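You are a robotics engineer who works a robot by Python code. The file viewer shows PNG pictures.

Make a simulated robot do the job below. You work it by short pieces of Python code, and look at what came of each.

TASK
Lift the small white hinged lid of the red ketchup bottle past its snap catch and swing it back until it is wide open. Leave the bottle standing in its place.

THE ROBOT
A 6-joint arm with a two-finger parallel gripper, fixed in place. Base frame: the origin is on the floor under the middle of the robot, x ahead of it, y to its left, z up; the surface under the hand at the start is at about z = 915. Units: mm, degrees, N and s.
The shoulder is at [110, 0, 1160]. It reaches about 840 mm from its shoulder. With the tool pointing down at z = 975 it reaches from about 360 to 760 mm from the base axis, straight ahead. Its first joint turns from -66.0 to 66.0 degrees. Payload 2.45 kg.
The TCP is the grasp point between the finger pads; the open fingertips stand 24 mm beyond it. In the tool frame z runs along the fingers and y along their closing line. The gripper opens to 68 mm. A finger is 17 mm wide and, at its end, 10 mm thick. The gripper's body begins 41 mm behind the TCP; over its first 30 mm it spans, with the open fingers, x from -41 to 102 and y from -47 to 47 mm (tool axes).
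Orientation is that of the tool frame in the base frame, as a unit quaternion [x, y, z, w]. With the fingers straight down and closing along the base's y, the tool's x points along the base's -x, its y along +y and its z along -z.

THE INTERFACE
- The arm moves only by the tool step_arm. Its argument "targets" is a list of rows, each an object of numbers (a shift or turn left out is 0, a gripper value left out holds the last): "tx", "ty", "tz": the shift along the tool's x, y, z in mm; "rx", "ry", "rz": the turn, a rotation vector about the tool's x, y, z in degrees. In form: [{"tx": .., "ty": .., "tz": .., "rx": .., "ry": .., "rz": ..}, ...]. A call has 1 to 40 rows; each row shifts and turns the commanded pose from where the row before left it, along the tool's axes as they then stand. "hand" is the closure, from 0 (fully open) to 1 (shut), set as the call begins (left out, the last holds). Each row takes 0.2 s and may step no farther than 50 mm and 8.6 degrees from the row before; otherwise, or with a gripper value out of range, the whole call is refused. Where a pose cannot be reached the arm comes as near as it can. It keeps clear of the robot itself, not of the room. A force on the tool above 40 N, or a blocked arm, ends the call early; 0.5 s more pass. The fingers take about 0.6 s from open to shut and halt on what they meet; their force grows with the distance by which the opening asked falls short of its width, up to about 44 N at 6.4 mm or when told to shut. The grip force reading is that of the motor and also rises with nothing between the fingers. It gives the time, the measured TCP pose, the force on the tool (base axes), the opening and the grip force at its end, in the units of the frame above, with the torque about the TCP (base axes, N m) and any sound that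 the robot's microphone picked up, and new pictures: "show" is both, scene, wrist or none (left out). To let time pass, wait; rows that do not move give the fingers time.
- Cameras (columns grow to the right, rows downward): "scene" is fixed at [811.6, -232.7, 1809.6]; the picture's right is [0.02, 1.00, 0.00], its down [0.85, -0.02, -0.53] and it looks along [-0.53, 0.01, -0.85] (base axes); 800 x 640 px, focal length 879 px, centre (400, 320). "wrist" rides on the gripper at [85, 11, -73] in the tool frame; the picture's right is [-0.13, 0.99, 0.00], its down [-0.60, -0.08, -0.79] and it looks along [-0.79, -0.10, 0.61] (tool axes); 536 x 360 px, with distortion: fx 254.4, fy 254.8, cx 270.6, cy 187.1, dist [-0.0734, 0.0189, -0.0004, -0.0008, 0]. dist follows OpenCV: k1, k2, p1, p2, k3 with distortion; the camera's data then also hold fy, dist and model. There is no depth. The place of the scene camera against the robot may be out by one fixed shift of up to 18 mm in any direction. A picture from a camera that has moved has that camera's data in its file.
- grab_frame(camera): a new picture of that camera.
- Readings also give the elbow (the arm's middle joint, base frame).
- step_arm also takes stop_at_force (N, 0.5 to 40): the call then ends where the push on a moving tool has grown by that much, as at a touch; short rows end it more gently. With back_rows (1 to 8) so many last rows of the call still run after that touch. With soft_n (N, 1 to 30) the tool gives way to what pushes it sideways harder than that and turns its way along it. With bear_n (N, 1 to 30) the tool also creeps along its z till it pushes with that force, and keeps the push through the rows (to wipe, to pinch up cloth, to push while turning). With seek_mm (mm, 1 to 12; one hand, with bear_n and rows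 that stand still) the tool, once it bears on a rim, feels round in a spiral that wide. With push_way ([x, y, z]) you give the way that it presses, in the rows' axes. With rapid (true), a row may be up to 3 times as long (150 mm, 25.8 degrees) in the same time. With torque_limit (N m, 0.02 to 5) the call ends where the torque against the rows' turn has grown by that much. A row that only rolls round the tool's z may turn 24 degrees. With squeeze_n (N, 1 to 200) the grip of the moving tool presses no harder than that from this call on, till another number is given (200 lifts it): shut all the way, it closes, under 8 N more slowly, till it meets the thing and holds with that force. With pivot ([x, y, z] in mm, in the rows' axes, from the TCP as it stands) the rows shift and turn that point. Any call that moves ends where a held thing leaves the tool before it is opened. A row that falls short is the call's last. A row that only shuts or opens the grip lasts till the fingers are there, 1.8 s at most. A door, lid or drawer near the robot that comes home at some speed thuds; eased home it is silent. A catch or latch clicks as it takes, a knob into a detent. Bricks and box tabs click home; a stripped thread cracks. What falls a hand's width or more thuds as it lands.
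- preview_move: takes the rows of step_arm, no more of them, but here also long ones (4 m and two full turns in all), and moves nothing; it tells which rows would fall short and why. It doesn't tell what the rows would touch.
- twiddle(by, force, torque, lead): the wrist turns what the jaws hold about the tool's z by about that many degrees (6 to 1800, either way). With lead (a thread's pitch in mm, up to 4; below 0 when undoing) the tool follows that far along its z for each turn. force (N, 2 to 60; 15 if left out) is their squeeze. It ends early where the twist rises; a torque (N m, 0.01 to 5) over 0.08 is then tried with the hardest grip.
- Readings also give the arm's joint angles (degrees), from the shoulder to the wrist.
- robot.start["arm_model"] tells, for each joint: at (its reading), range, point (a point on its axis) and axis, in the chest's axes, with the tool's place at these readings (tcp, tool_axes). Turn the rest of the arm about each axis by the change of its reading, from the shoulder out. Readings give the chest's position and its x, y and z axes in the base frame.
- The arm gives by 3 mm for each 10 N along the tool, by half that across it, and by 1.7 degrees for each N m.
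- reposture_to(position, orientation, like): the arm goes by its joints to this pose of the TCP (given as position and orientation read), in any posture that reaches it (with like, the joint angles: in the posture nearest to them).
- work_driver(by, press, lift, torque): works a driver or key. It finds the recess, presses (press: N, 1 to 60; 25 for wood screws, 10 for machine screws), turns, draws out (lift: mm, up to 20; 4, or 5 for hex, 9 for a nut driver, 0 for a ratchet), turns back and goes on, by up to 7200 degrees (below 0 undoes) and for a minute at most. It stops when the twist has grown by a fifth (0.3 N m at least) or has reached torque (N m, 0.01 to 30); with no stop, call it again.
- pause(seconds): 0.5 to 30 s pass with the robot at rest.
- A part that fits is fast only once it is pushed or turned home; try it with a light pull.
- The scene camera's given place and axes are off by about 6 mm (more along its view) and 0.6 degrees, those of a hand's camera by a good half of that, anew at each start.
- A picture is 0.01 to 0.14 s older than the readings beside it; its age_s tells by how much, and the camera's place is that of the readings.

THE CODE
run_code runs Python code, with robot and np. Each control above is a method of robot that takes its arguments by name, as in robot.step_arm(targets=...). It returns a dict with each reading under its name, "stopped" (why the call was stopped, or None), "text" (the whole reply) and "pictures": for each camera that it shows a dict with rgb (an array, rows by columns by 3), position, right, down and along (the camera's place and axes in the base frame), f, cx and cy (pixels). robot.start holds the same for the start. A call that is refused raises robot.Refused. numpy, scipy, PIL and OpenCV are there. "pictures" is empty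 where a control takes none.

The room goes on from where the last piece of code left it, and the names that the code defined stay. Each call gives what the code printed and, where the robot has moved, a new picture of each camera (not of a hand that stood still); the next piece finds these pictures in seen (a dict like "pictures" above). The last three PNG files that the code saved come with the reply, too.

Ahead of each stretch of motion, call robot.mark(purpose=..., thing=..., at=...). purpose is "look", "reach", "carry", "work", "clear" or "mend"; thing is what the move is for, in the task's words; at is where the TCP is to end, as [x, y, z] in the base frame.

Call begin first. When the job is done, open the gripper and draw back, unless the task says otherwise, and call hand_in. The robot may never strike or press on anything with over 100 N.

Request:
begin()

```text
The code runs in /workdir/runs/start0.
clock: 0.0
position: [305.9, -386.0, 1314.0]
orientation: [0.0, 1.0, 0.001, 0.0]
contact_force: [0.4, 0.4, 0.6]
torque: [-0.01, 0.01, -0.01]
width: 68.0
gripper_force: 0.0
joint angles: [63.0, 11.1, 0.0, 79.5, 0.0, 89.4, -63.0]
elbow: [147.0, -80.1, 1467.0]
chest position: [110.8, 0.5, 1159.0]
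chest axes: [[1.0, 0.0004, 0.0], [-0.0004, 1.0, 0.0], [0.0, 0.0, 1.0]]
at 0 s; pictures: scene, wrist
```

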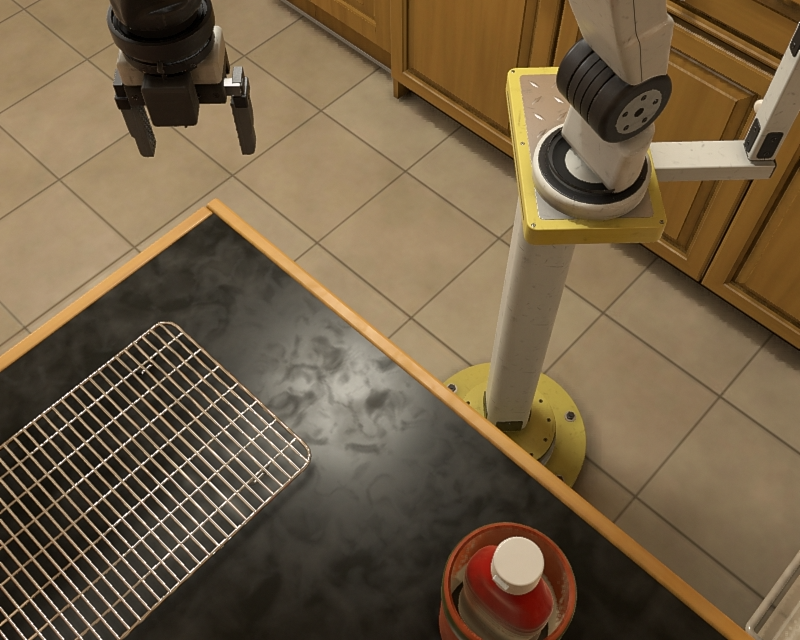

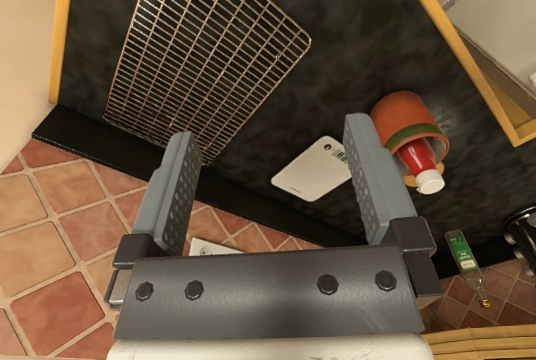

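```python
from PIL import Image
import cv2, json
print(robot.start.keys())
for k,v in robot.start.items():
    if k!='pictures': print(k, v)
P=robot.start['pictures']
for c in P:
    print(c,{k:v for k,v in P[c].items() if k!='rgb'})
def crop(p,box,s,name):
    im=Image.fromarray(p['rgb'] if isinstance(p,dict) else p).crop(box)
    im=im.resize((int(im.width*s),int(im.height*s)),Image.BICUBIC); im.save(name)
crop(P['scene'],(430,500,600,640),6,'a.png')
crop(P['wrist'],(350,80,480,210),7,'b.png')
```

```text
dict_keys(['stopped', 'text', 'clock', 'position', 'orientation', 'contact_force', 'torque', 'width', 'gripper_force', 'joint angles', 'elbow', 'chest position', 'chest axes', 'pictures', 'arm_model'])
stopped None
text clock: 0.0
position: [305.9, -386.0, 1314.0]
orientation: [0.0, 1.0, 0.001, 0.0]
contact_force: [0.4, 0.4, 0.6]
torque: [-0.01, 0.01, -0.01]
width: 68.0
gripper_force: 0.0
joint angles: [63.0, 11.1, 0.0, 79.5, 0.0, 89.4, -63.0]
elbow: [147.0, -80.1, 1467.0]
chest position: [110.8, 0.5, 1159.0]
chest axes: [[1.0, 0.0004, 0.0], [-0.0004, 1.0, 0.0], [0.0, 0.0, 1.0]]
clock 0.0
position [305.9, -386.0, 1314.0]
orientation [0.0, 1.0, 0.001, 0.0]
contact_force [0.4, 0.4, 0.6]
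torque [-0.01, 0.01, -0.01]
width 68.0
gripper_force 0.0
joint angles [63.0, 11.1, 0.0, 79.5, 0.0, 89.4, -63.0]
elbow [147.0, -80.1, 1467.0]
chest position [110.8, 0.5, 1159.0]
chest axes [[1.0, 0.0004, 0.0], [-0.0004, 1.0, 0.0], [0.0, 0.0, 1.0]]
arm_model {'at': [63.03, 11.09, 0.0, 79.47, -0.01, 89.43, -63.05], 'range': [[-64.0, 64.0], [-18.0, 155.0], [0.0, 0.0], [2.0, 147.0], [-164.0, 164.0], [-115.0, 115.0], [-172.0, 172.0]], 'point': [[0.0, 0.0, -118.0], [0.0, 0.0, 0.0], [8.3, -16.3, 93.3], [40.4, -79.4, 305.4], [90.3, -177.5, 333.0], [196.1, -385.5, 330.7], [196.1, -385.5, 264.7]], 'axis': [[0.0, 0.0, -1.0], [0.8913, 0.4535, 0.0], [0.0, 0.0, 0.0], [0.8913, 0.4535, 0.0], [0.4535, -0.8912, -0.0098], [0.8913, 0.4535, -0.0001], [0.0, -0.0002, -1.0]], 'slides': [False, False, False, False, False, False, False], 'tcp': [196.1, -385.5, 153.7], 'tool_axes': [[-1.0, -0.0003, 0.0], [-0.0003, 1.0, -0.0002], [0.0, -0.0002, -1.0]]}
scene {'position': array([ 811.6, -232.7, 1809.6]), 'right': array([0.0249, 0.9997, 0.    ]), 'down': array([ 0.8468, -0.0211, -0.5315]), 'along': array([-0.5313,  0.0132, -0.8471]), 'f': 879.2, 'cx': 400.0, 'cy': 320.0, 'age_s': 0.079}
wrist {'position': array([ 223.5, -375.1, 1385.8]), 'right': array([0.1285, 0.9917, 0.0015]), 'down': array([ 0.6034, -0.0793,  0.7935]), 'along': array([ 0.7871, -0.101 , -0.6085]), 'f': 254.4, 'cx': 270.6, 'cy': 187.1, 'fy': 254.8, 'dist': array([-0.0734,  0.0189, -0.0004, -0.0008,  0.    ]), 'model': 'radial', 'age_s': 0.047}
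at 0 s; pictures: a.png, b.png
```

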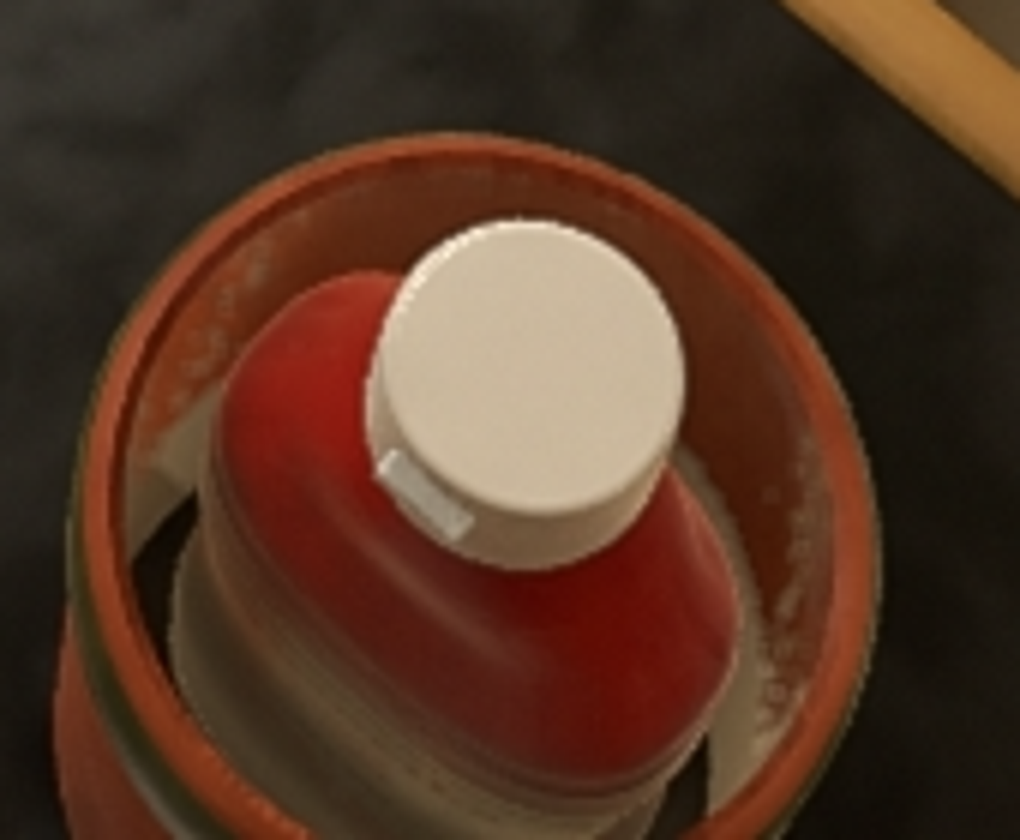

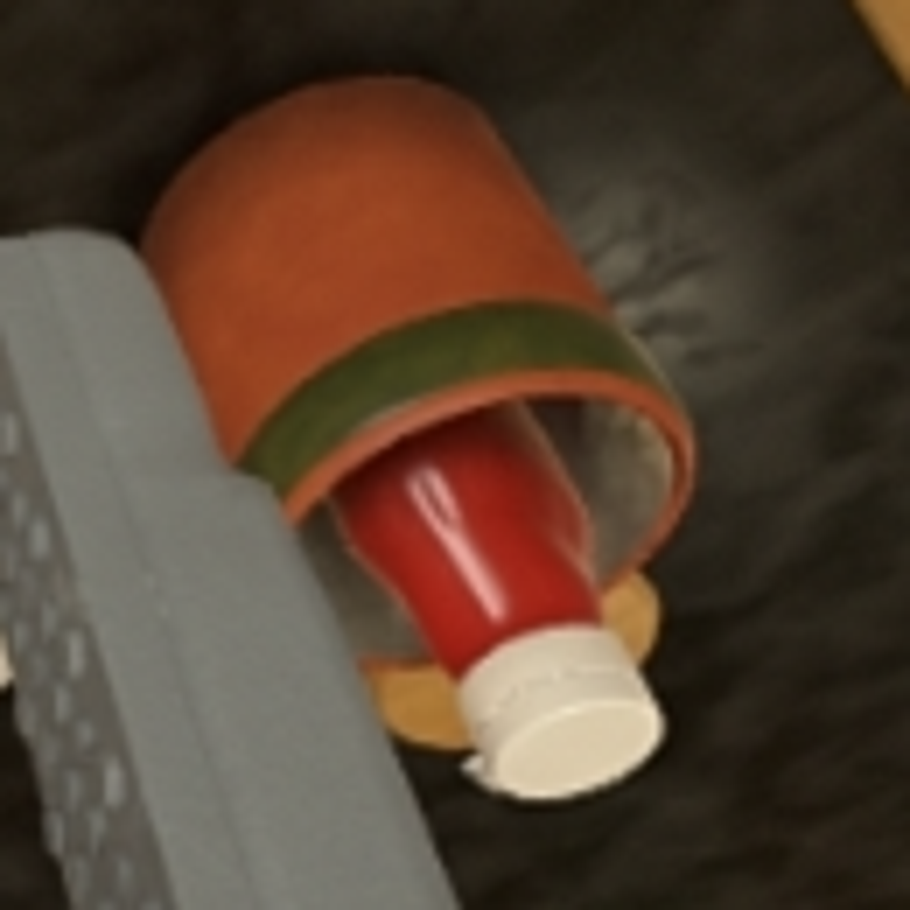

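```python
from scipy.spatial.transform import Rotation as R
def ray(p,u,v):
    if 'dist' in p:
        K=np.array([[p['f'],0,p['cx']],[0,p['fy'],p['cy']],[0,0,1]])
        x,y=cv2.undistortPointsIter(np.array([[[u,v]]],float),K,np.array(p['dist']),None,None,(3,100,1e-9))[0,0]
    else: x,y=(u-p['cx'])/p['f'],(v-p['cy'])/p['f']
    d=p['right']*x+p['down']*y+p['along']
    return np.array(p['position'],float),d/np.linalg.norm(d)
def proj(p,X):
    X=np.atleast_2d(X)-p['position']
    c=np.stack([X@p['right'],X@p['down'],X@p['along']],1)
    K=np.array([[p['f'],0,p['cx']],[0,p.get('fy',p['f']),p['cy']],[0,0,1]])
    return cv2.projectPoints(c,np.zeros(3),np.zeros(3),K,np.array(p.get('dist',np.zeros(5))))[0][:,0]
def tri(*rs):
    A=np.zeros((3,3));b=np.zeros(3)
    for o,d in rs:
        M=np.eye(3)-np.outer(d,d);A+=M;b+=M@o
    X=np.linalg.solve(A,b)
    return X,[np.linalg.norm(np.cross(X-o,d)) for o,d in rs]
def atz(p,u,v,z):
    o,d=ray(p,u,v);return o+d*(z-o[2])/d[2]
S0=P['scene'];W0=P['wrist']
s=lambda x,y:(430+x/6-.5,500+y/6-.5)
w=lambda x,y:(350+x/7-.5,80+y/7-.5)
print('top',tri(ray(S0,*s(535,365)),ray(W0,*w(580,748))))
print('tab',tri(ray(S0,*s(420,500)),ray(W0,*w(470,765))))
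print('pot rim',tri(ray(S0,*s(478,530)),ray(W0,*w(480,520))))
for z in (1100,1120):
  print(z)
  for q in [(535,365),(385,365),(685,375),(535,220),(535,512),(395,452),(472,517),(378,472),(455,540)]:
    print(q,atz(S0,*s(*q),z).round(1))
for q in [(215,200),(0,360),(750,640)]: print(atz(S0,*q,915))
```

```text
top (array([ 605.17942042, -133.78598204, 1118.15694252]), [np.float64(0.29995801929226695), np.float64(0.2999580192921072)])
tab (array([ 621.00762611, -151.40001696, 1109.5989944 ]), [np.float64(2.377903966084497), np.float64(2.3779039660844106)])
pot rim (array([ 604.75726143, -132.16328578, 1038.09587438]), [np.float64(0.4825740546405503), np.float64(0.4825740546406263)])
1100
(535, 365) [ 599.6 -130.9 1100. ]
(385, 365) [ 599.1 -151.2 1100. ]
(685, 375) [ 601.5 -110.7 1100. ]
(535, 220) [ 579.6 -129.  1100. ]
(535, 512) [ 619.4 -132.8 1100. ]
(395, 452) [ 610.9 -150.8 1100. ]
(472, 517) [ 619.8 -141.3 1100. ]
(378, 472) [ 613.5 -153.3 1100. ]
(455, 540) [ 622.8 -143.8 1100. ]
1120
(535, 365) [ 605.6 -133.8 1120. ]
(385, 365) [ 605.1 -153.5 1120. ]
(685, 375) [ 607.4 -114.2 1120. ]
(535, 220) [ 586.1 -131.9 1120. ]
(535, 512) [ 624.8 -135.6 1120. ]
(395, 452) [ 616.6 -153.2 1120. ]
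(472, 517) [ 625.2 -143.9 1120. ]
(378, 472) [ 619.1 -155.6 1120. ]
(455, 540) [ 628.1 -146.3 1120. ]
[  58.4156227  -457.08497492  915.        ]
[ 294.00567499 -687.12778789  915.        ]
[628.32078006 114.19604134 915.        ]
at 0 s; pictures: none, as the robot has not moved
```

```python
def avg(cam,n=8):
    ims=[]
    for i in range(n):
        r=robot.grab_frame(camera=cam)
        p=r['pictures'][cam]; ims.append(p['rgb'].astype(float))
    p=dict(p); p['rgb']=np.mean(ims,0).round().astype(np.uint8); return p
S1=avg('scene',6);W1=avg('wrist',6)
g=lambda a,gm=0.6:(255*(a/255.)**gm).astype(np.uint8)
crop(g(S1['rgb']),(430,500,600,640),6,'a.png')
def stretch(a,lo,hi): return np.clip((a.astype(float)-lo)/(hi-lo)*255,0,255).astype(np.uint8)
crop(stretch(W1['rgb'],100,240),(405,158,455,203),18,'b.png')
crop(stretch(S1['rgb'],80,240),(480,528,555,603),12,'c.png')
```

```text
at 0 s; pictures: a.png, b.png, c.png
```

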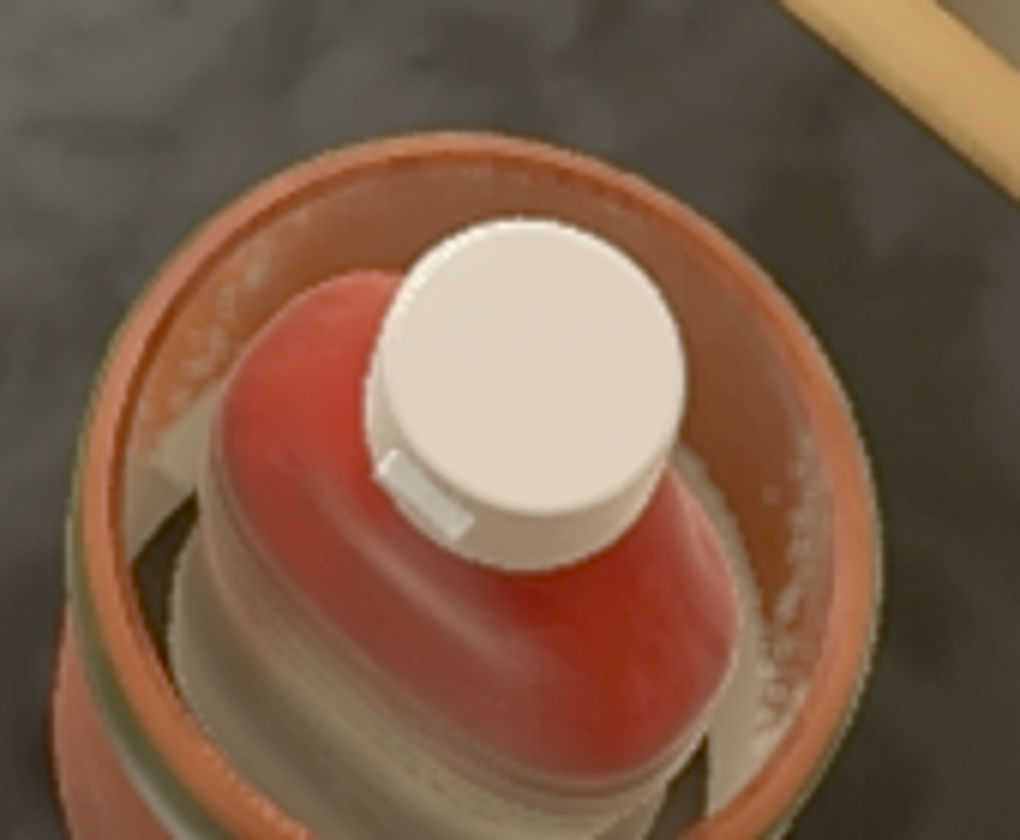

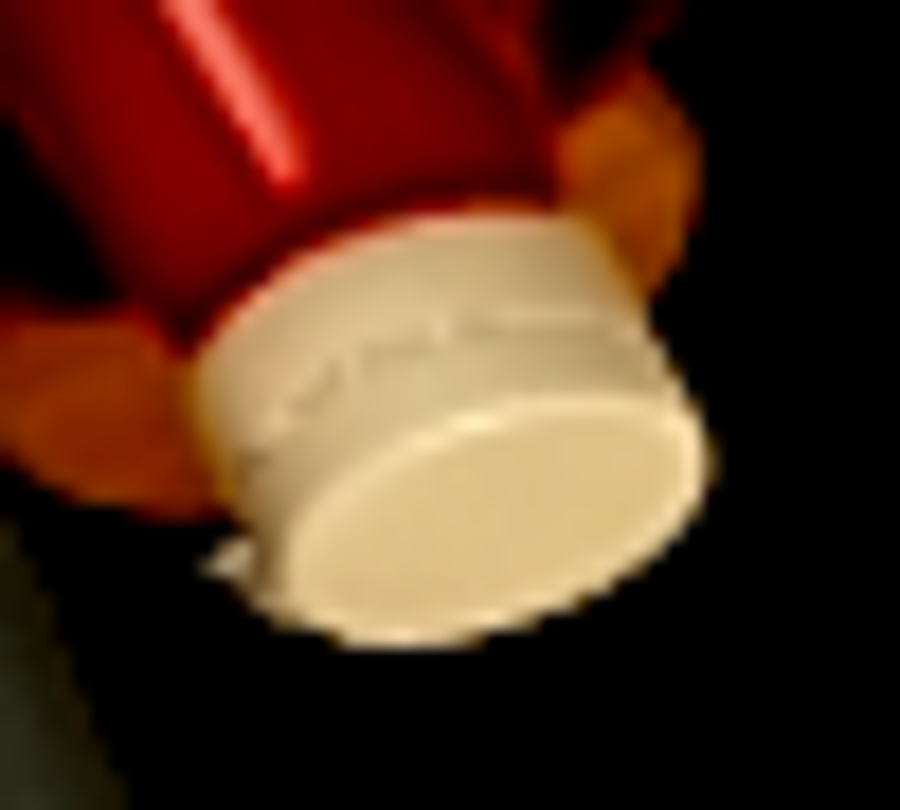

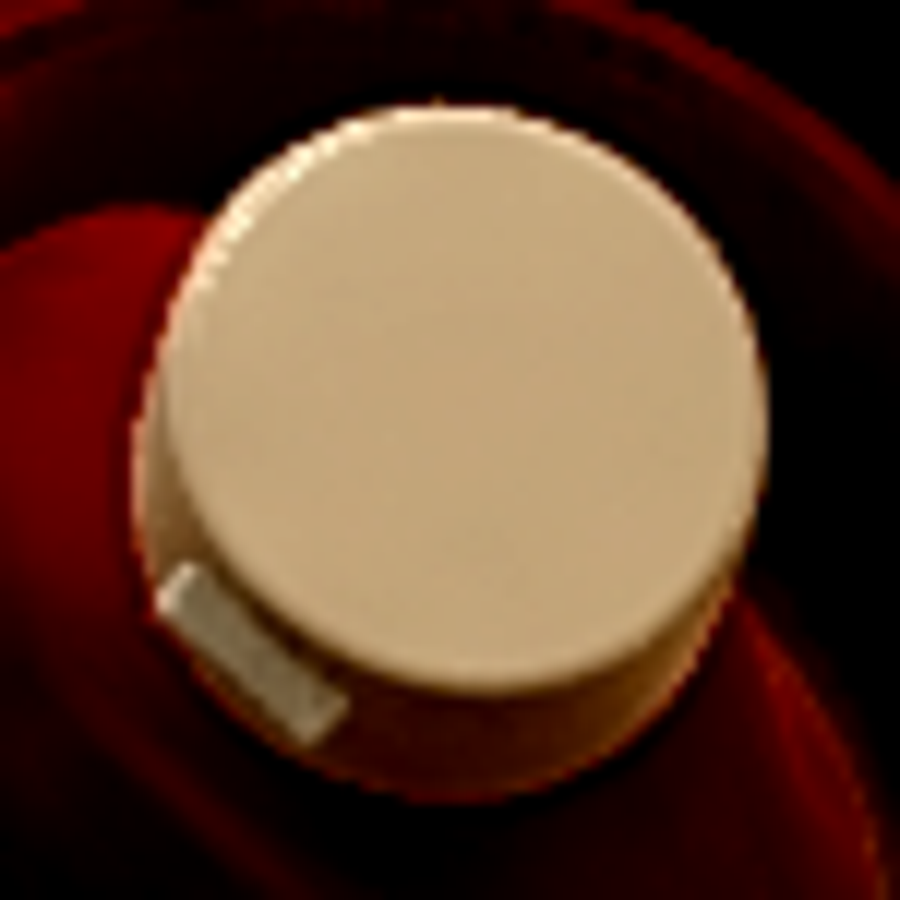

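```python
from scipy.optimize import least_squares
AM=robot.start['arm_model'];CH=np.array(robot.start['chest position'])
def fk(q,pts=False):
    Rm=np.eye(3);tt=np.zeros(3);PP=[]
    for i in range(7):
        ax=np.array(AM['axis'][i]);p=np.array(AM['point'][i])
        PP.append(Rm@p+tt+CH)
        if np.linalg.norm(ax)<.5: continue
        r=R.from_rotvec(ax/np.linalg.norm(ax)*np.radians(q[i]-AM['at'][i])).as_matrix()
        tt=tt+Rm@(p-r@p);Rm=Rm@r
    out=(Rm@np.array(AM['tcp'])+tt+CH, Rm@np.array(AM['tool_axes']).T)
    return out+(np.array(PP),) if pts else out
def ik(p,M,q0):
    idx=[0,1,3,4,5,6]
    def f(x):
        q=np.zeros(7);q[idx]=x;pp,MM=fk(q)
        return np.r_[pp-p,200*R.from_matrix(MM@M.T).as_rotvec()]
    r=least_squares(f,np.array(q0)[idx]);q=np.zeros(7);q[idx]=r.x;return q,np.linalg.norm(r.fun)
c_=lambda x,y:(480+x/12-.5,528+y/12-.5)
A_=atz(S1,*c_(155,603),1113);B_=atz(S1,*c_(310,745),1113);print(A_,B_,np.degrees(np.arctan2(*(B_-A_)[1::-1])),np.linalg.norm(B_-A_))
print(atz(S1,*c_(190,562),1113),atz(S1,*c_(348,705),1113), atz(S1,*c_(467,400),1117))
az=np.radians(46);a=np.array([np.cos(az),np.sin(az),0]);t=np.array([np.sin(az),-np.cos(az),0]);Z=np.array([0,0,1.])
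C=np.array([605,-134,1118.]);H=C-20*t-11*Z
def lidpose(phi,r=49.5,h=39,al=-16):
    c,s_=np.cos(np.radians(phi)),np.sin(np.radians(phi))
    x=c*t+s_*Z;n=-s_*t+c*Z
    return H+r*x+h*n+al*a,np.stack([x,np.cross(a,x),a],1)
for seed in ([40,50,0,80,90,87,0],[40,50,0,80,-90,87,0],[40,50,0,80,90,-87,0]):
    q=np.array(seed,float)
    for phi in (0,45,90,135,180):
        q,e=ik(*lidpose(phi),q);print(phi,q.round(0),round(e,2))
    print()
```

```text
[ 616.81978042 -154.84019272 1113.        ] [ 626.3117216  -145.45852247 1113.        ] 44.66524760667259 13.345886405682307
[ 614.18491195 -152.31419293 1113.        ] [ 623.78474794 -142.74065759 1113.        ] [ 605.08910674 -133.58009323 1117.        ]
0 [ 38.  41.   0.  97.  95.  86. 132.] 0.0
45 [ 37.  32.   0. 107.  95.  85.  85.] 0.0
90 [ 36.  29.   0. 117.  96.  86.  34.] 0.0
135 [ 36.  33.   0. 122.  97.  86. -19.] 0.0
180 [ 36.  42.   0. 117.  97.  87. -69.] 0.0

0 [ 38.  41.   0.  97. -85. -86. -48.] 0.0
45 [ 37.  32.   0. 107. -85. -85. -95.] 0.0
90 [  36.   29.    0.  117.  -84.  -86. -146.] 0.0
135 [  36.   33.    0.  122.  -83.  -86. -199.] 0.0
180 [  36.   42.    0.  117.  -83.  -87. -249.] 0.0

0 [ 38.  41.   0.  97. -85. -86. -48.] 0.0
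45 [ 37.  32.   0. 107. -85. -85. -95.] 0.0
90 [  36.   29.    0.  117.  -84.  -86. -146.] 0.0
135 [  36.   33.    0.  122.  -83.  -86. -199.] 0.0
180 [  36.   42.    0.  117.  -83.  -87. -249.] 0.0
at 0 s; pictures: none, as the robot has not moved
```

```python
az=np.radians(45);a=np.array([np.cos(az),np.sin(az),0]);t=np.array([np.sin(az),-np.cos(az),0]);H=C-20*t-11*Z
def pose(r): return np.array(r['position'],float),R.from_quat(r['orientation']).as_matrix()
def rows(p0,M0,path):
    out=[]
    for p,M in path:
        d=M0.T@(p-p0);rv=np.degrees(R.from_matrix(M0.T@M).as_rotvec())
        out.append(dict(zip(['tx','ty','tz','rx','ry','rz'],map(float,np.r_[d,rv]))));p0,M0=p,M
    return out
def ease(n,k=3):
    v=np.array([min(1,(i+.5)/k,(n-i-.5)/k) for i in range(n)]);return np.cumsum(v)/v.sum()
def line(p0,M0,p1,M1,n,k=3):
    rv=R.from_matrix(M0.T@M1).as_rotvec()
    return [(p0+(p1-p0)*u,M0@R.from_rotvec(rv*u).as_matrix()) for u in ease(n,k)]
p0,M0=pose(robot.start)
p1,M1=lidpose(0,r=53,h=36,al=-70)
path=line(p0,M0,p1,M1,22)
q=np.array(robot.start['joint angles'])
for p,M in path:
    q,e=ik(p,M,q);print(p.round(0),M[:,2].round(2),(p+M@[102,0,-73]).round(0),q.round(0),round(e,1))
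rw=rows(p0,M0,path)
print(robot.preview_move(targets=rw)['text'])
```

```text
[ 308. -384. 1312.] [ 0.02 -0.   -1.  ] [ 205. -386. 1384.] [ 63.  11.   0.  80.   1.  89. -64.] 0.0
[ 315. -380. 1308.] [ 0.06 -0.02 -1.  ] [ 209. -384. 1375.] [ 63.   9.   0.  83.   3.  85. -66.] 0.0
[ 327. -372. 1300.] [ 0.14 -0.05 -0.99] [ 217. -383. 1359.] [ 62.   7.   0.  87.   6.  80. -71.] 0.0
[ 342. -362. 1292.] [ 0.24 -0.07 -0.97] [ 228. -382. 1340.] [ 62.   5.   0.  92.  11.  74. -77.] 0.0
[ 356. -353. 1282.] [ 0.33 -0.08 -0.94] [ 240. -381. 1321.] [ 61.   3.   0.  96.  16.  68. -84.] 0.0
[ 371. -344. 1274.] [ 0.43 -0.08 -0.9 ] [ 255. -381. 1303.] [ 61.   1.   0. 100.  22.  63. -93.] 0.0
[ 385. -334. 1264.] [ 0.51 -0.07 -0.86] [ 271. -382. 1285.] [  60.    1.    0.  104.   29.   59. -102.] 0.0
[ 399. -325. 1256.] [ 0.6  -0.05 -0.8 ] [ 288. -382. 1267.] [  60.    0.    0.  108.   37.   55. -113.] 0.0
[ 414. -315. 1246.] [ 0.67 -0.02 -0.74] [ 308. -382. 1251.] [  60.    1.    0.  111.   45.   53. -124.] 0.0
[ 428. -306. 1238.] [ 0.74  0.02 -0.68] [ 329. -382. 1235.] [  59.    2.    0.  113.   54.   52. -137.] 0.0
[ 442. -296. 1228.] [ 0.79  0.07 -0.61] [ 351. -382. 1220.] [  58.    3.    0.  115.   63.   53. -149.] 0.0
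[ 457. -287. 1220.] [ 0.84  0.12 -0.53] [ 375. -381. 1207.] [  57.    6.    0.  116.   71.   55. -162.] 0.0
[ 471. -278. 1210.] [ 0.87  0.18 -0.46] [ 400. -379. 1194.] [  56.    9.    0.  117.   77.   57. -173.] 0.0
[ 485. -268. 1202.] [ 0.89  0.24 -0.39] [ 425. -377. 1183.] [  55.   12.    0.  117.   83.   61. -183.] 0.0
[ 500. -259. 1192.] [ 0.9   0.31 -0.32] [ 452. -373. 1174.] [  54.   16.    0.  116.   87.   65. -193.] 0.0
[ 514. -249. 1184.] [ 0.89  0.39 -0.25] [ 479. -368. 1165.] [  52.   20.    0.  114.   89.   70. -201.] 0.0
[ 529. -240. 1174.] [ 0.87  0.46 -0.18] [ 506. -362. 1158.] [  51.   25.    0.  112.   91.   75. -208.] 0.0
[ 543. -230. 1166.] [ 0.84  0.53 -0.12] [ 533. -355. 1152.] [  49.   29.    0.  109.   92.   79. -215.] 0.0
[ 557. -221. 1156.] [ 0.79  0.6  -0.07] [ 560. -346. 1148.] [  47.   34.    0.  105.   92.   83. -221.] 0.0
[ 569. -213. 1149.] [ 0.75  0.66 -0.03] [ 582. -338. 1145.] [  45.   38.    0.  101.   91.   87. -225.] 0.0
[ 576. -208. 1144.] [ 0.72  0.7  -0.01] [ 595. -332. 1143.] [  44.   40.    0.   99.   91.   89. -228.] 0.0
[ 579. -207. 1143.] [ 0.71  0.71 -0.  ] [ 599. -331. 1143.] [  44.   41.    0.   98.   91.   89. -228.] 0.0
would fall short: row 14, 15, 16, 17, 18, 19, 20, 21, 22 (row 14: joint 6 at its end (1 is at the shoulder); short by 19.0 mm and 8.0 degrees; another posture of the arm reaches the last pose)
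at 0 s; pictures: scene, wrist
```

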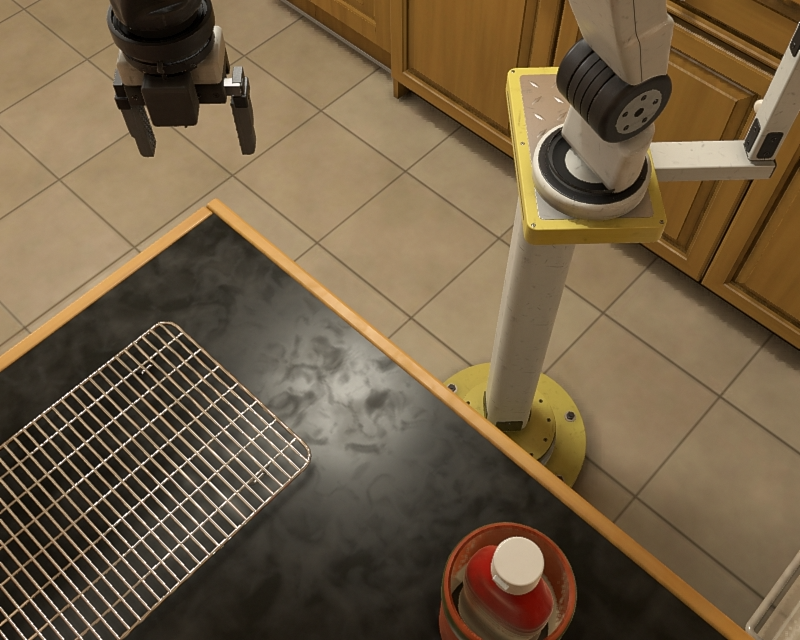

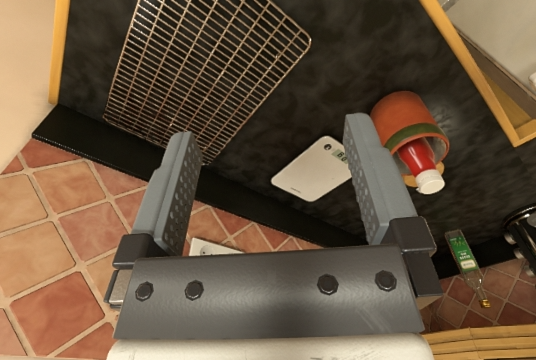

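```python
ax=np.cross(M0[:,2],a);ax/=np.linalg.norm(ax);pit=np.arccos(M0[:,2]@a)
Mp=R.from_rotvec(ax*pit).as_matrix()@M0
rl=R.from_matrix(Mp.T@M1).as_rotvec();print(np.degrees(rl))
roll=rl[2]-np.sign(rl[2])*2*np.pi
path=[(p0+(p1-p0)*u,R.from_rotvec(ax*pit*u).as_matrix()@M0@R.from_rotvec([0,0,roll*u]).as_matrix()) for u in ease(31,2)]
q=np.array(robot.start['joint angles'])
for p,M in path[::2]:
    q,e=ik(p,M,q);print(p.round(0),M[:,2].round(2),(p+M@[102,0,-73]).round(0),q.round(0),round(e,1))
rw=rows(p0,M0,path)
print(max(np.linalg.norm([r['rx'],r['ry'],r['rz']]) for r in rw))
print(robot.preview_move(targets=rw)['text'])
```

```text
[-6.81252317e-16 -4.62320873e-15 -1.35080971e+02]
[ 308. -384. 1313.] [ 0.01  0.01 -1.  ] [ 206. -382. 1385.] [ 63.  11.   0.  79.   1.  90. -61.] 0.0
[ 325. -374. 1302.] [ 0.08  0.08 -0.99] [ 221. -352. 1369.] [ 63.  12.   0.  81.   6.  90. -47.] 0.0
[ 344. -361. 1290.] [ 0.15  0.15 -0.98] [ 245. -320. 1357.] [ 62.  12.   0.  82.  12.  89. -32.] 0.0
[ 362. -349. 1279.] [ 0.23  0.23 -0.95] [ 276. -292. 1349.] [ 61.  13.   0.  84.  18.  88. -16.] 0.0
[ 381. -337. 1267.] [ 0.3   0.3  -0.91] [ 310. -270. 1346.] [61. 14.  0. 86. 24. 87. -1.] 0.0
[ 400. -324. 1255.] [ 0.36  0.37 -0.86] [ 346. -257. 1346.] [60. 15.  0. 88. 30. 86. 13.] 0.0
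[ 419. -312. 1243.] [ 0.43  0.43 -0.8 ] [ 382. -252. 1347.] [59. 16.  0. 91. 36. 85. 27.] 0.0
[ 438. -300. 1231.] [ 0.49  0.49 -0.73] [ 417. -256. 1347.] [58. 18.  0. 93. 42. 84. 40.] 0.0
[ 456. -287. 1220.] [ 0.54  0.54 -0.65] [ 449. -267. 1343.] [57. 19.  0. 95. 49. 83. 53.] 0.0
[ 475. -275. 1208.] [ 0.58  0.59 -0.56] [ 479. -283. 1333.] [55. 22.  0. 96. 55. 83. 66.] 0.0
[ 494. -262. 1196.] [ 0.62  0.63 -0.47] [ 505. -301. 1315.] [54. 24.  0. 98. 62. 82. 78.] 0.0
[ 513. -250. 1184.] [ 0.66  0.66 -0.37] [ 529. -318. 1288.] [52. 27.  0. 99. 68. 83. 90.] 0.0
[ 532. -238. 1172.] [ 0.68  0.68 -0.27] [ 550. -332. 1254.] [ 50.  31.   0.  99.  75.  84. 102.] 0.0
[ 551. -225. 1161.] [ 0.7   0.7  -0.16] [ 571. -338. 1212.] [ 48.  34.   0.  99.  81.  86. 113.] 0.0
[ 569. -213. 1149.] [ 0.71  0.71 -0.05] [ 590. -335. 1167.] [ 45.  38.   0.  98.  88.  88. 125.] 0.0
[ 579. -207. 1143.] [ 0.71  0.71 -0.  ] [ 599. -331. 1143.] [ 44.  41.   0.  98.  91.  89. 132.] 0.0
8.351781116485407
every row is in reach
at 0 s; pictures: scene, wrist
```

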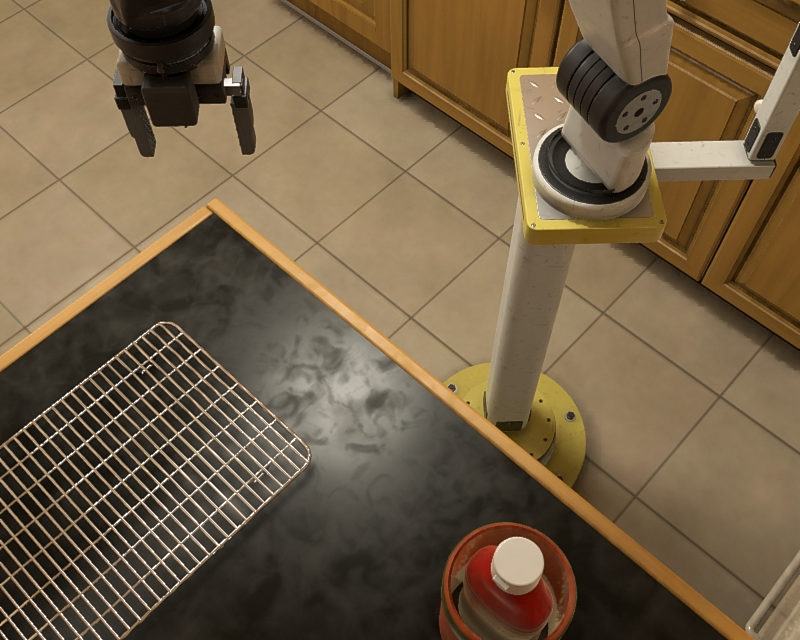

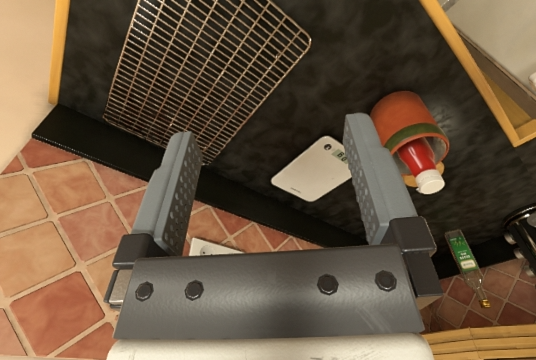

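```python
robot.mark(purpose="reach",thing="white hinged lid of the ketchup bottle",at=p1.round(1).tolist())
r=robot.step_arm(targets=rw);print(r['text']);print(p1,R.from_matrix(M1).as_quat())
cmd=(p1,M1);r2=r
S2=avg('scene',5);W2=avg('wrist',5)
print({k:v for k,v in W2.items() if k!='rgb'})
u,v=proj(W2,C)[0];print(u,v)
crop(W2,(int(u)-70,int(v)-70,int(u)+110,int(v)+70),6,'a.png')
crop(S2,(380,460,600,640),5,'b.png')
```

```text
clock: 6.8
position: [580.5, -206.4, 1143.6]
orientation: [0.654, -0.271, 0.27, -0.652]
contact_force: [-0.4, 0.4, 0.9]
torque: [0.0, 0.03, 0.03]
width: 68.0
gripper_force: 0.0
joint angles: [43.8, 40.9, 0.0, 97.4, 90.7, 89.1, 131.6]
elbow: [274.5, -159.0, 1383.2]
joints allow a turn about the tool's z of: [40.0, -300.0]
chest position: [110.8, 0.5, 1159.0]
chest axes: [[1.0, 0.0, 0.0], [0.0, 1.0, 0.0], [0.0, 0.0, 1.0]]
[ 578.8370491  -206.83199846 1143.        ] [ 0.65328148 -0.27059805  0.27059805 -0.65328148]
{'position': array([ 589.9, -319.2, 1131.3]), 'right': array([-0.0935,  0.0891, -0.9916]), 'down': array([-0.9877, -0.1335,  0.0811]), 'along': array([-0.1252,  0.987 ,  0.1005]), 'f': 254.4, 'cx': 270.6, 'cy': 187.1, 'fy': 254.8, 'dist': array([-0.0734,  0.0189, -0.0004, -0.0008,  0.    ]), 'model': 'radial', 'age_s': 0.033}
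310.42459004700265 129.63631724544774
at 7 s; pictures: scene, wrist, a.png, b.png
```

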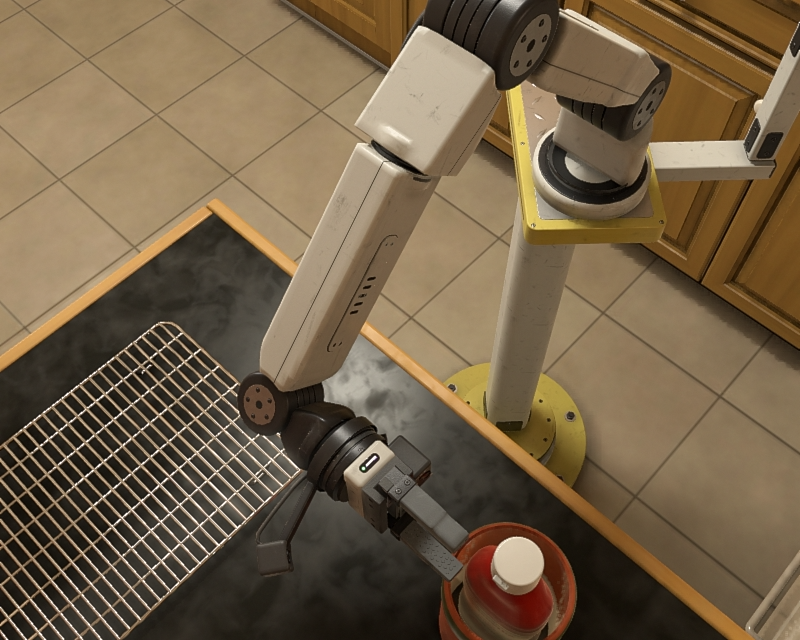

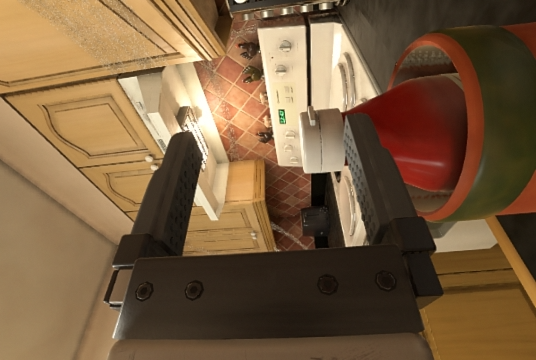

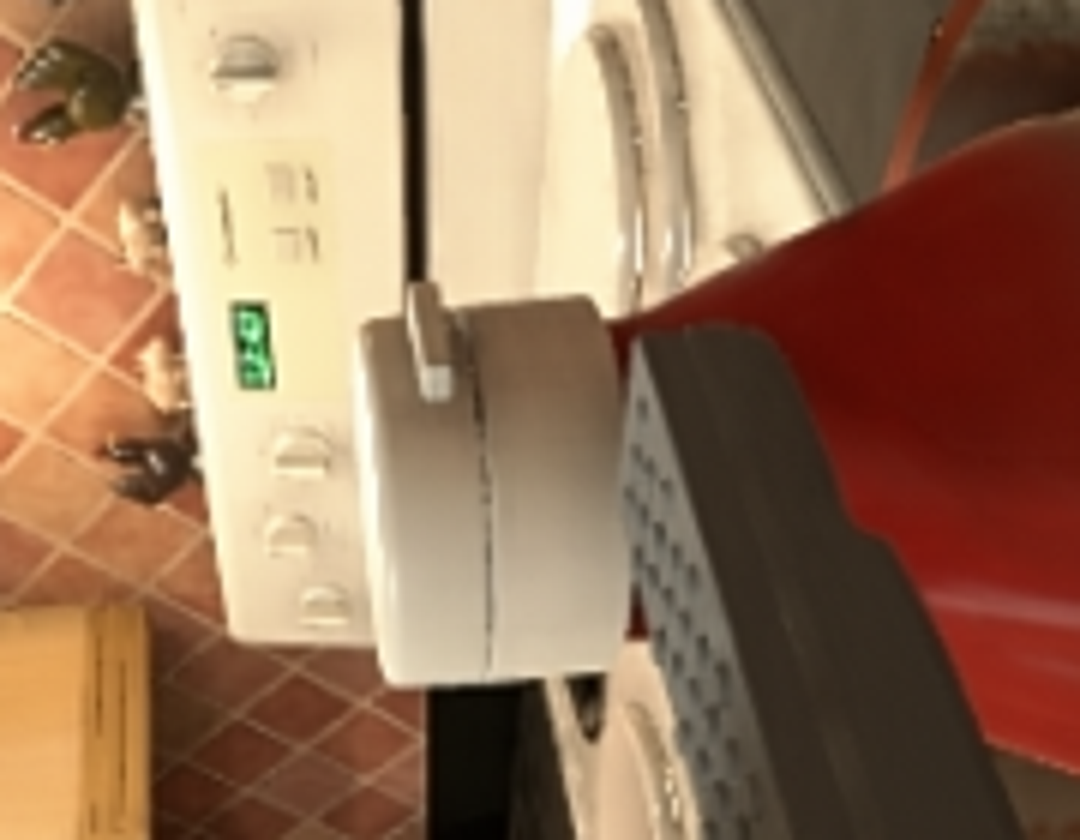

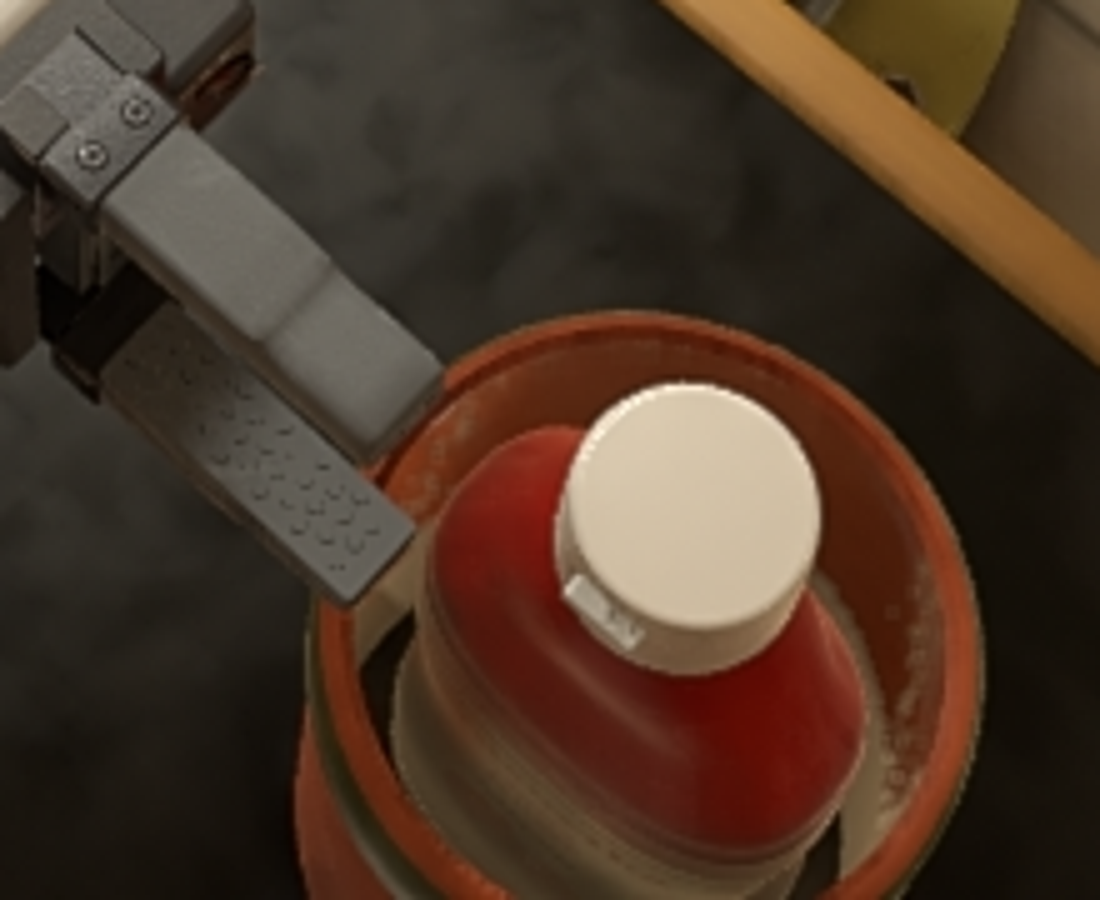

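```python
p2,M2=pose(r2)
def overlay(p,polys,box,s,name,gm=1):
    im=np.array(Image.fromarray(g(p['rgb'],gm)).crop(box).resize(((box[2]-box[0])*s,(box[3]-box[1])*s),Image.BICUBIC))
    for X,col in polys:
        uv=(proj(p,np.array(X))+.5-box[:2])*s
        cv2.polylines(im,[uv.round().astype(np.int32)],False,col,1,cv2.LINE_AA)
    Image.fromarray(im).save(name)
def fingers(p,M):
    return [([p+M@np.array(v) for v in [(8.5,y,-20),(8.5,y,24),(-8.5,y,24),(-8.5,y,-20)]],(0,255,0)) for y in (34,-34)]
def circ(c,r): return [c+r*(np.cos(x)*t+np.sin(x)*a) for x in np.linspace(0,2*np.pi,60)]
def capm(C,rad=19.7,tip=24,und=9,seam=12,bot=26):
    return [(circ(C,rad),(0,0,255)),(circ(C-seam*Z,rad),(0,0,255)),(circ(C-bot*Z,rad),(0,0,255)),([C-und*Z+x*t+y*a for x,y in [(18.5,-6.7),(tip,-6.7),(tip,6.7),(18.5,6.7)]],(255,0,255))]
overlay(W2,fingers(p2,M2)+capm(C),(285,95,385,185),11,'a.png',.7)
overlay(S2,fingers(p2,M2)+capm(C),(420,510,555,605),9,'b.png',.7)
overlay(W2,fingers(p2,M2),(150,115,230,215),10,'c.png',.6)
```

```text
at 7 s; pictures: a.png, b.png, c.png
```

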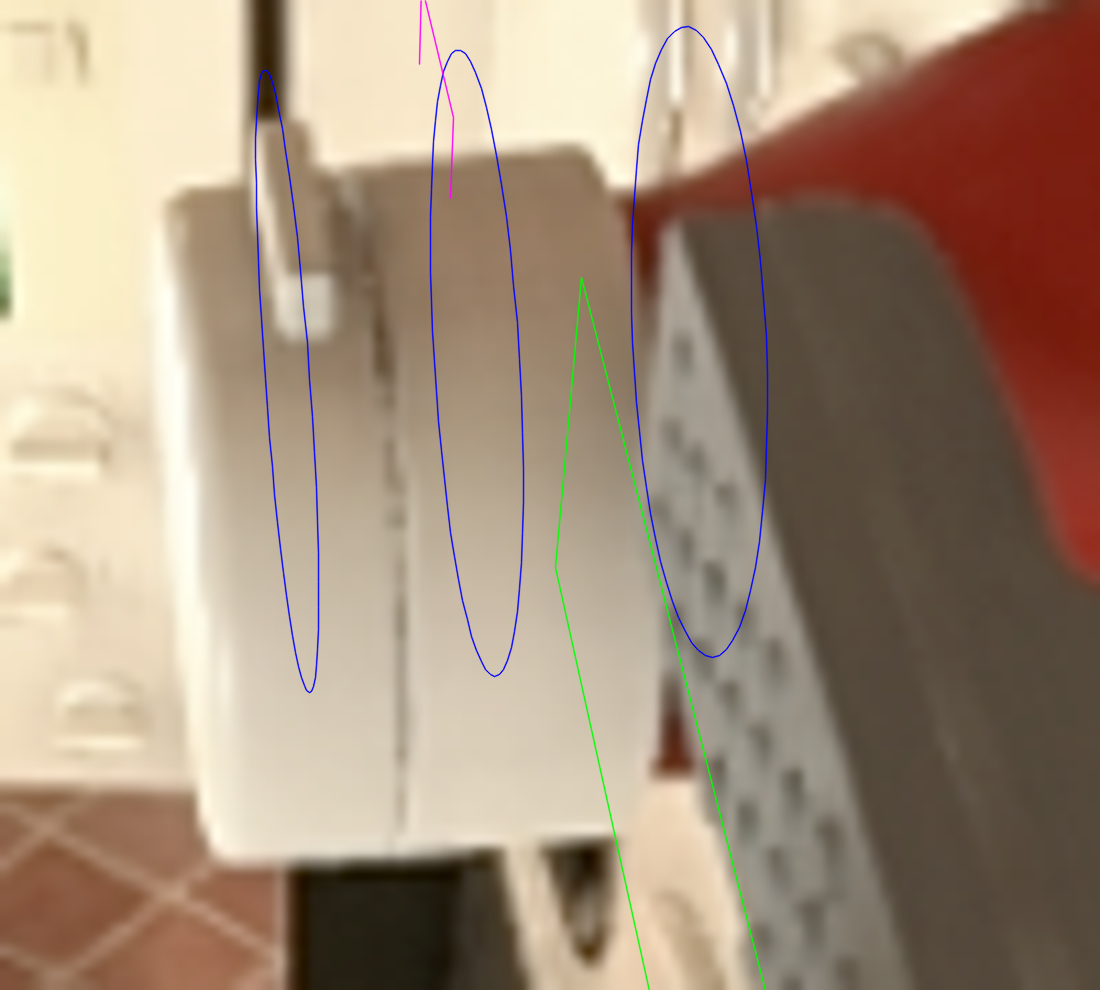

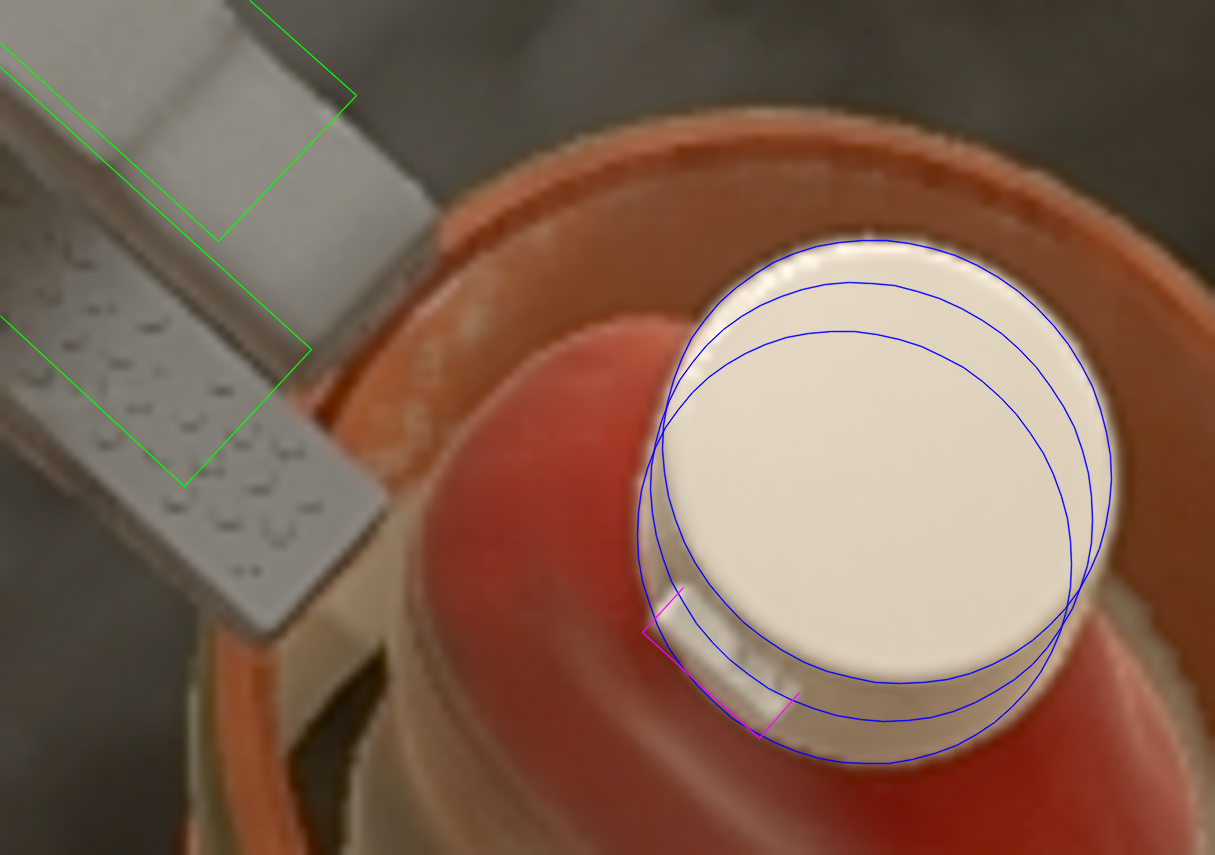

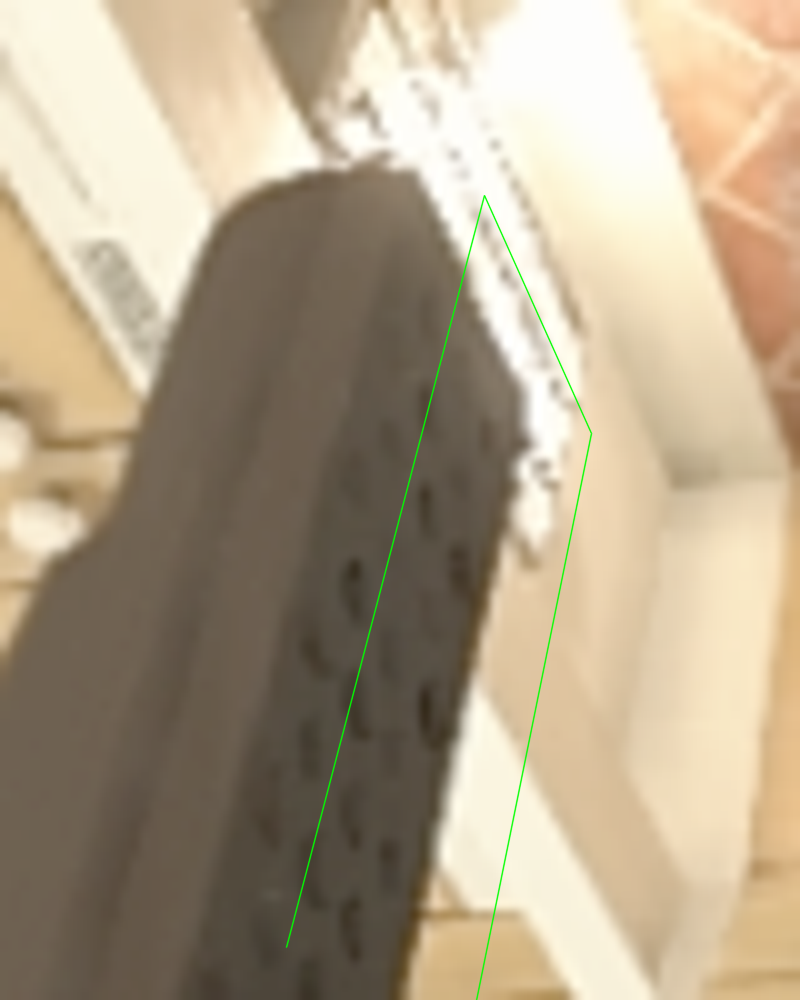

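```python
overlay(S1,fingers(p0,M0),(115,105,275,175),7,'a.png',.7)
overlay(S2,[],(435,530,550,600),11,'b.png',.8)
overlay(W2,[],(290,100,370,180),13,'c.png',1)
```

```text
at 7 s; pictures: a.png, b.png, c.png
```

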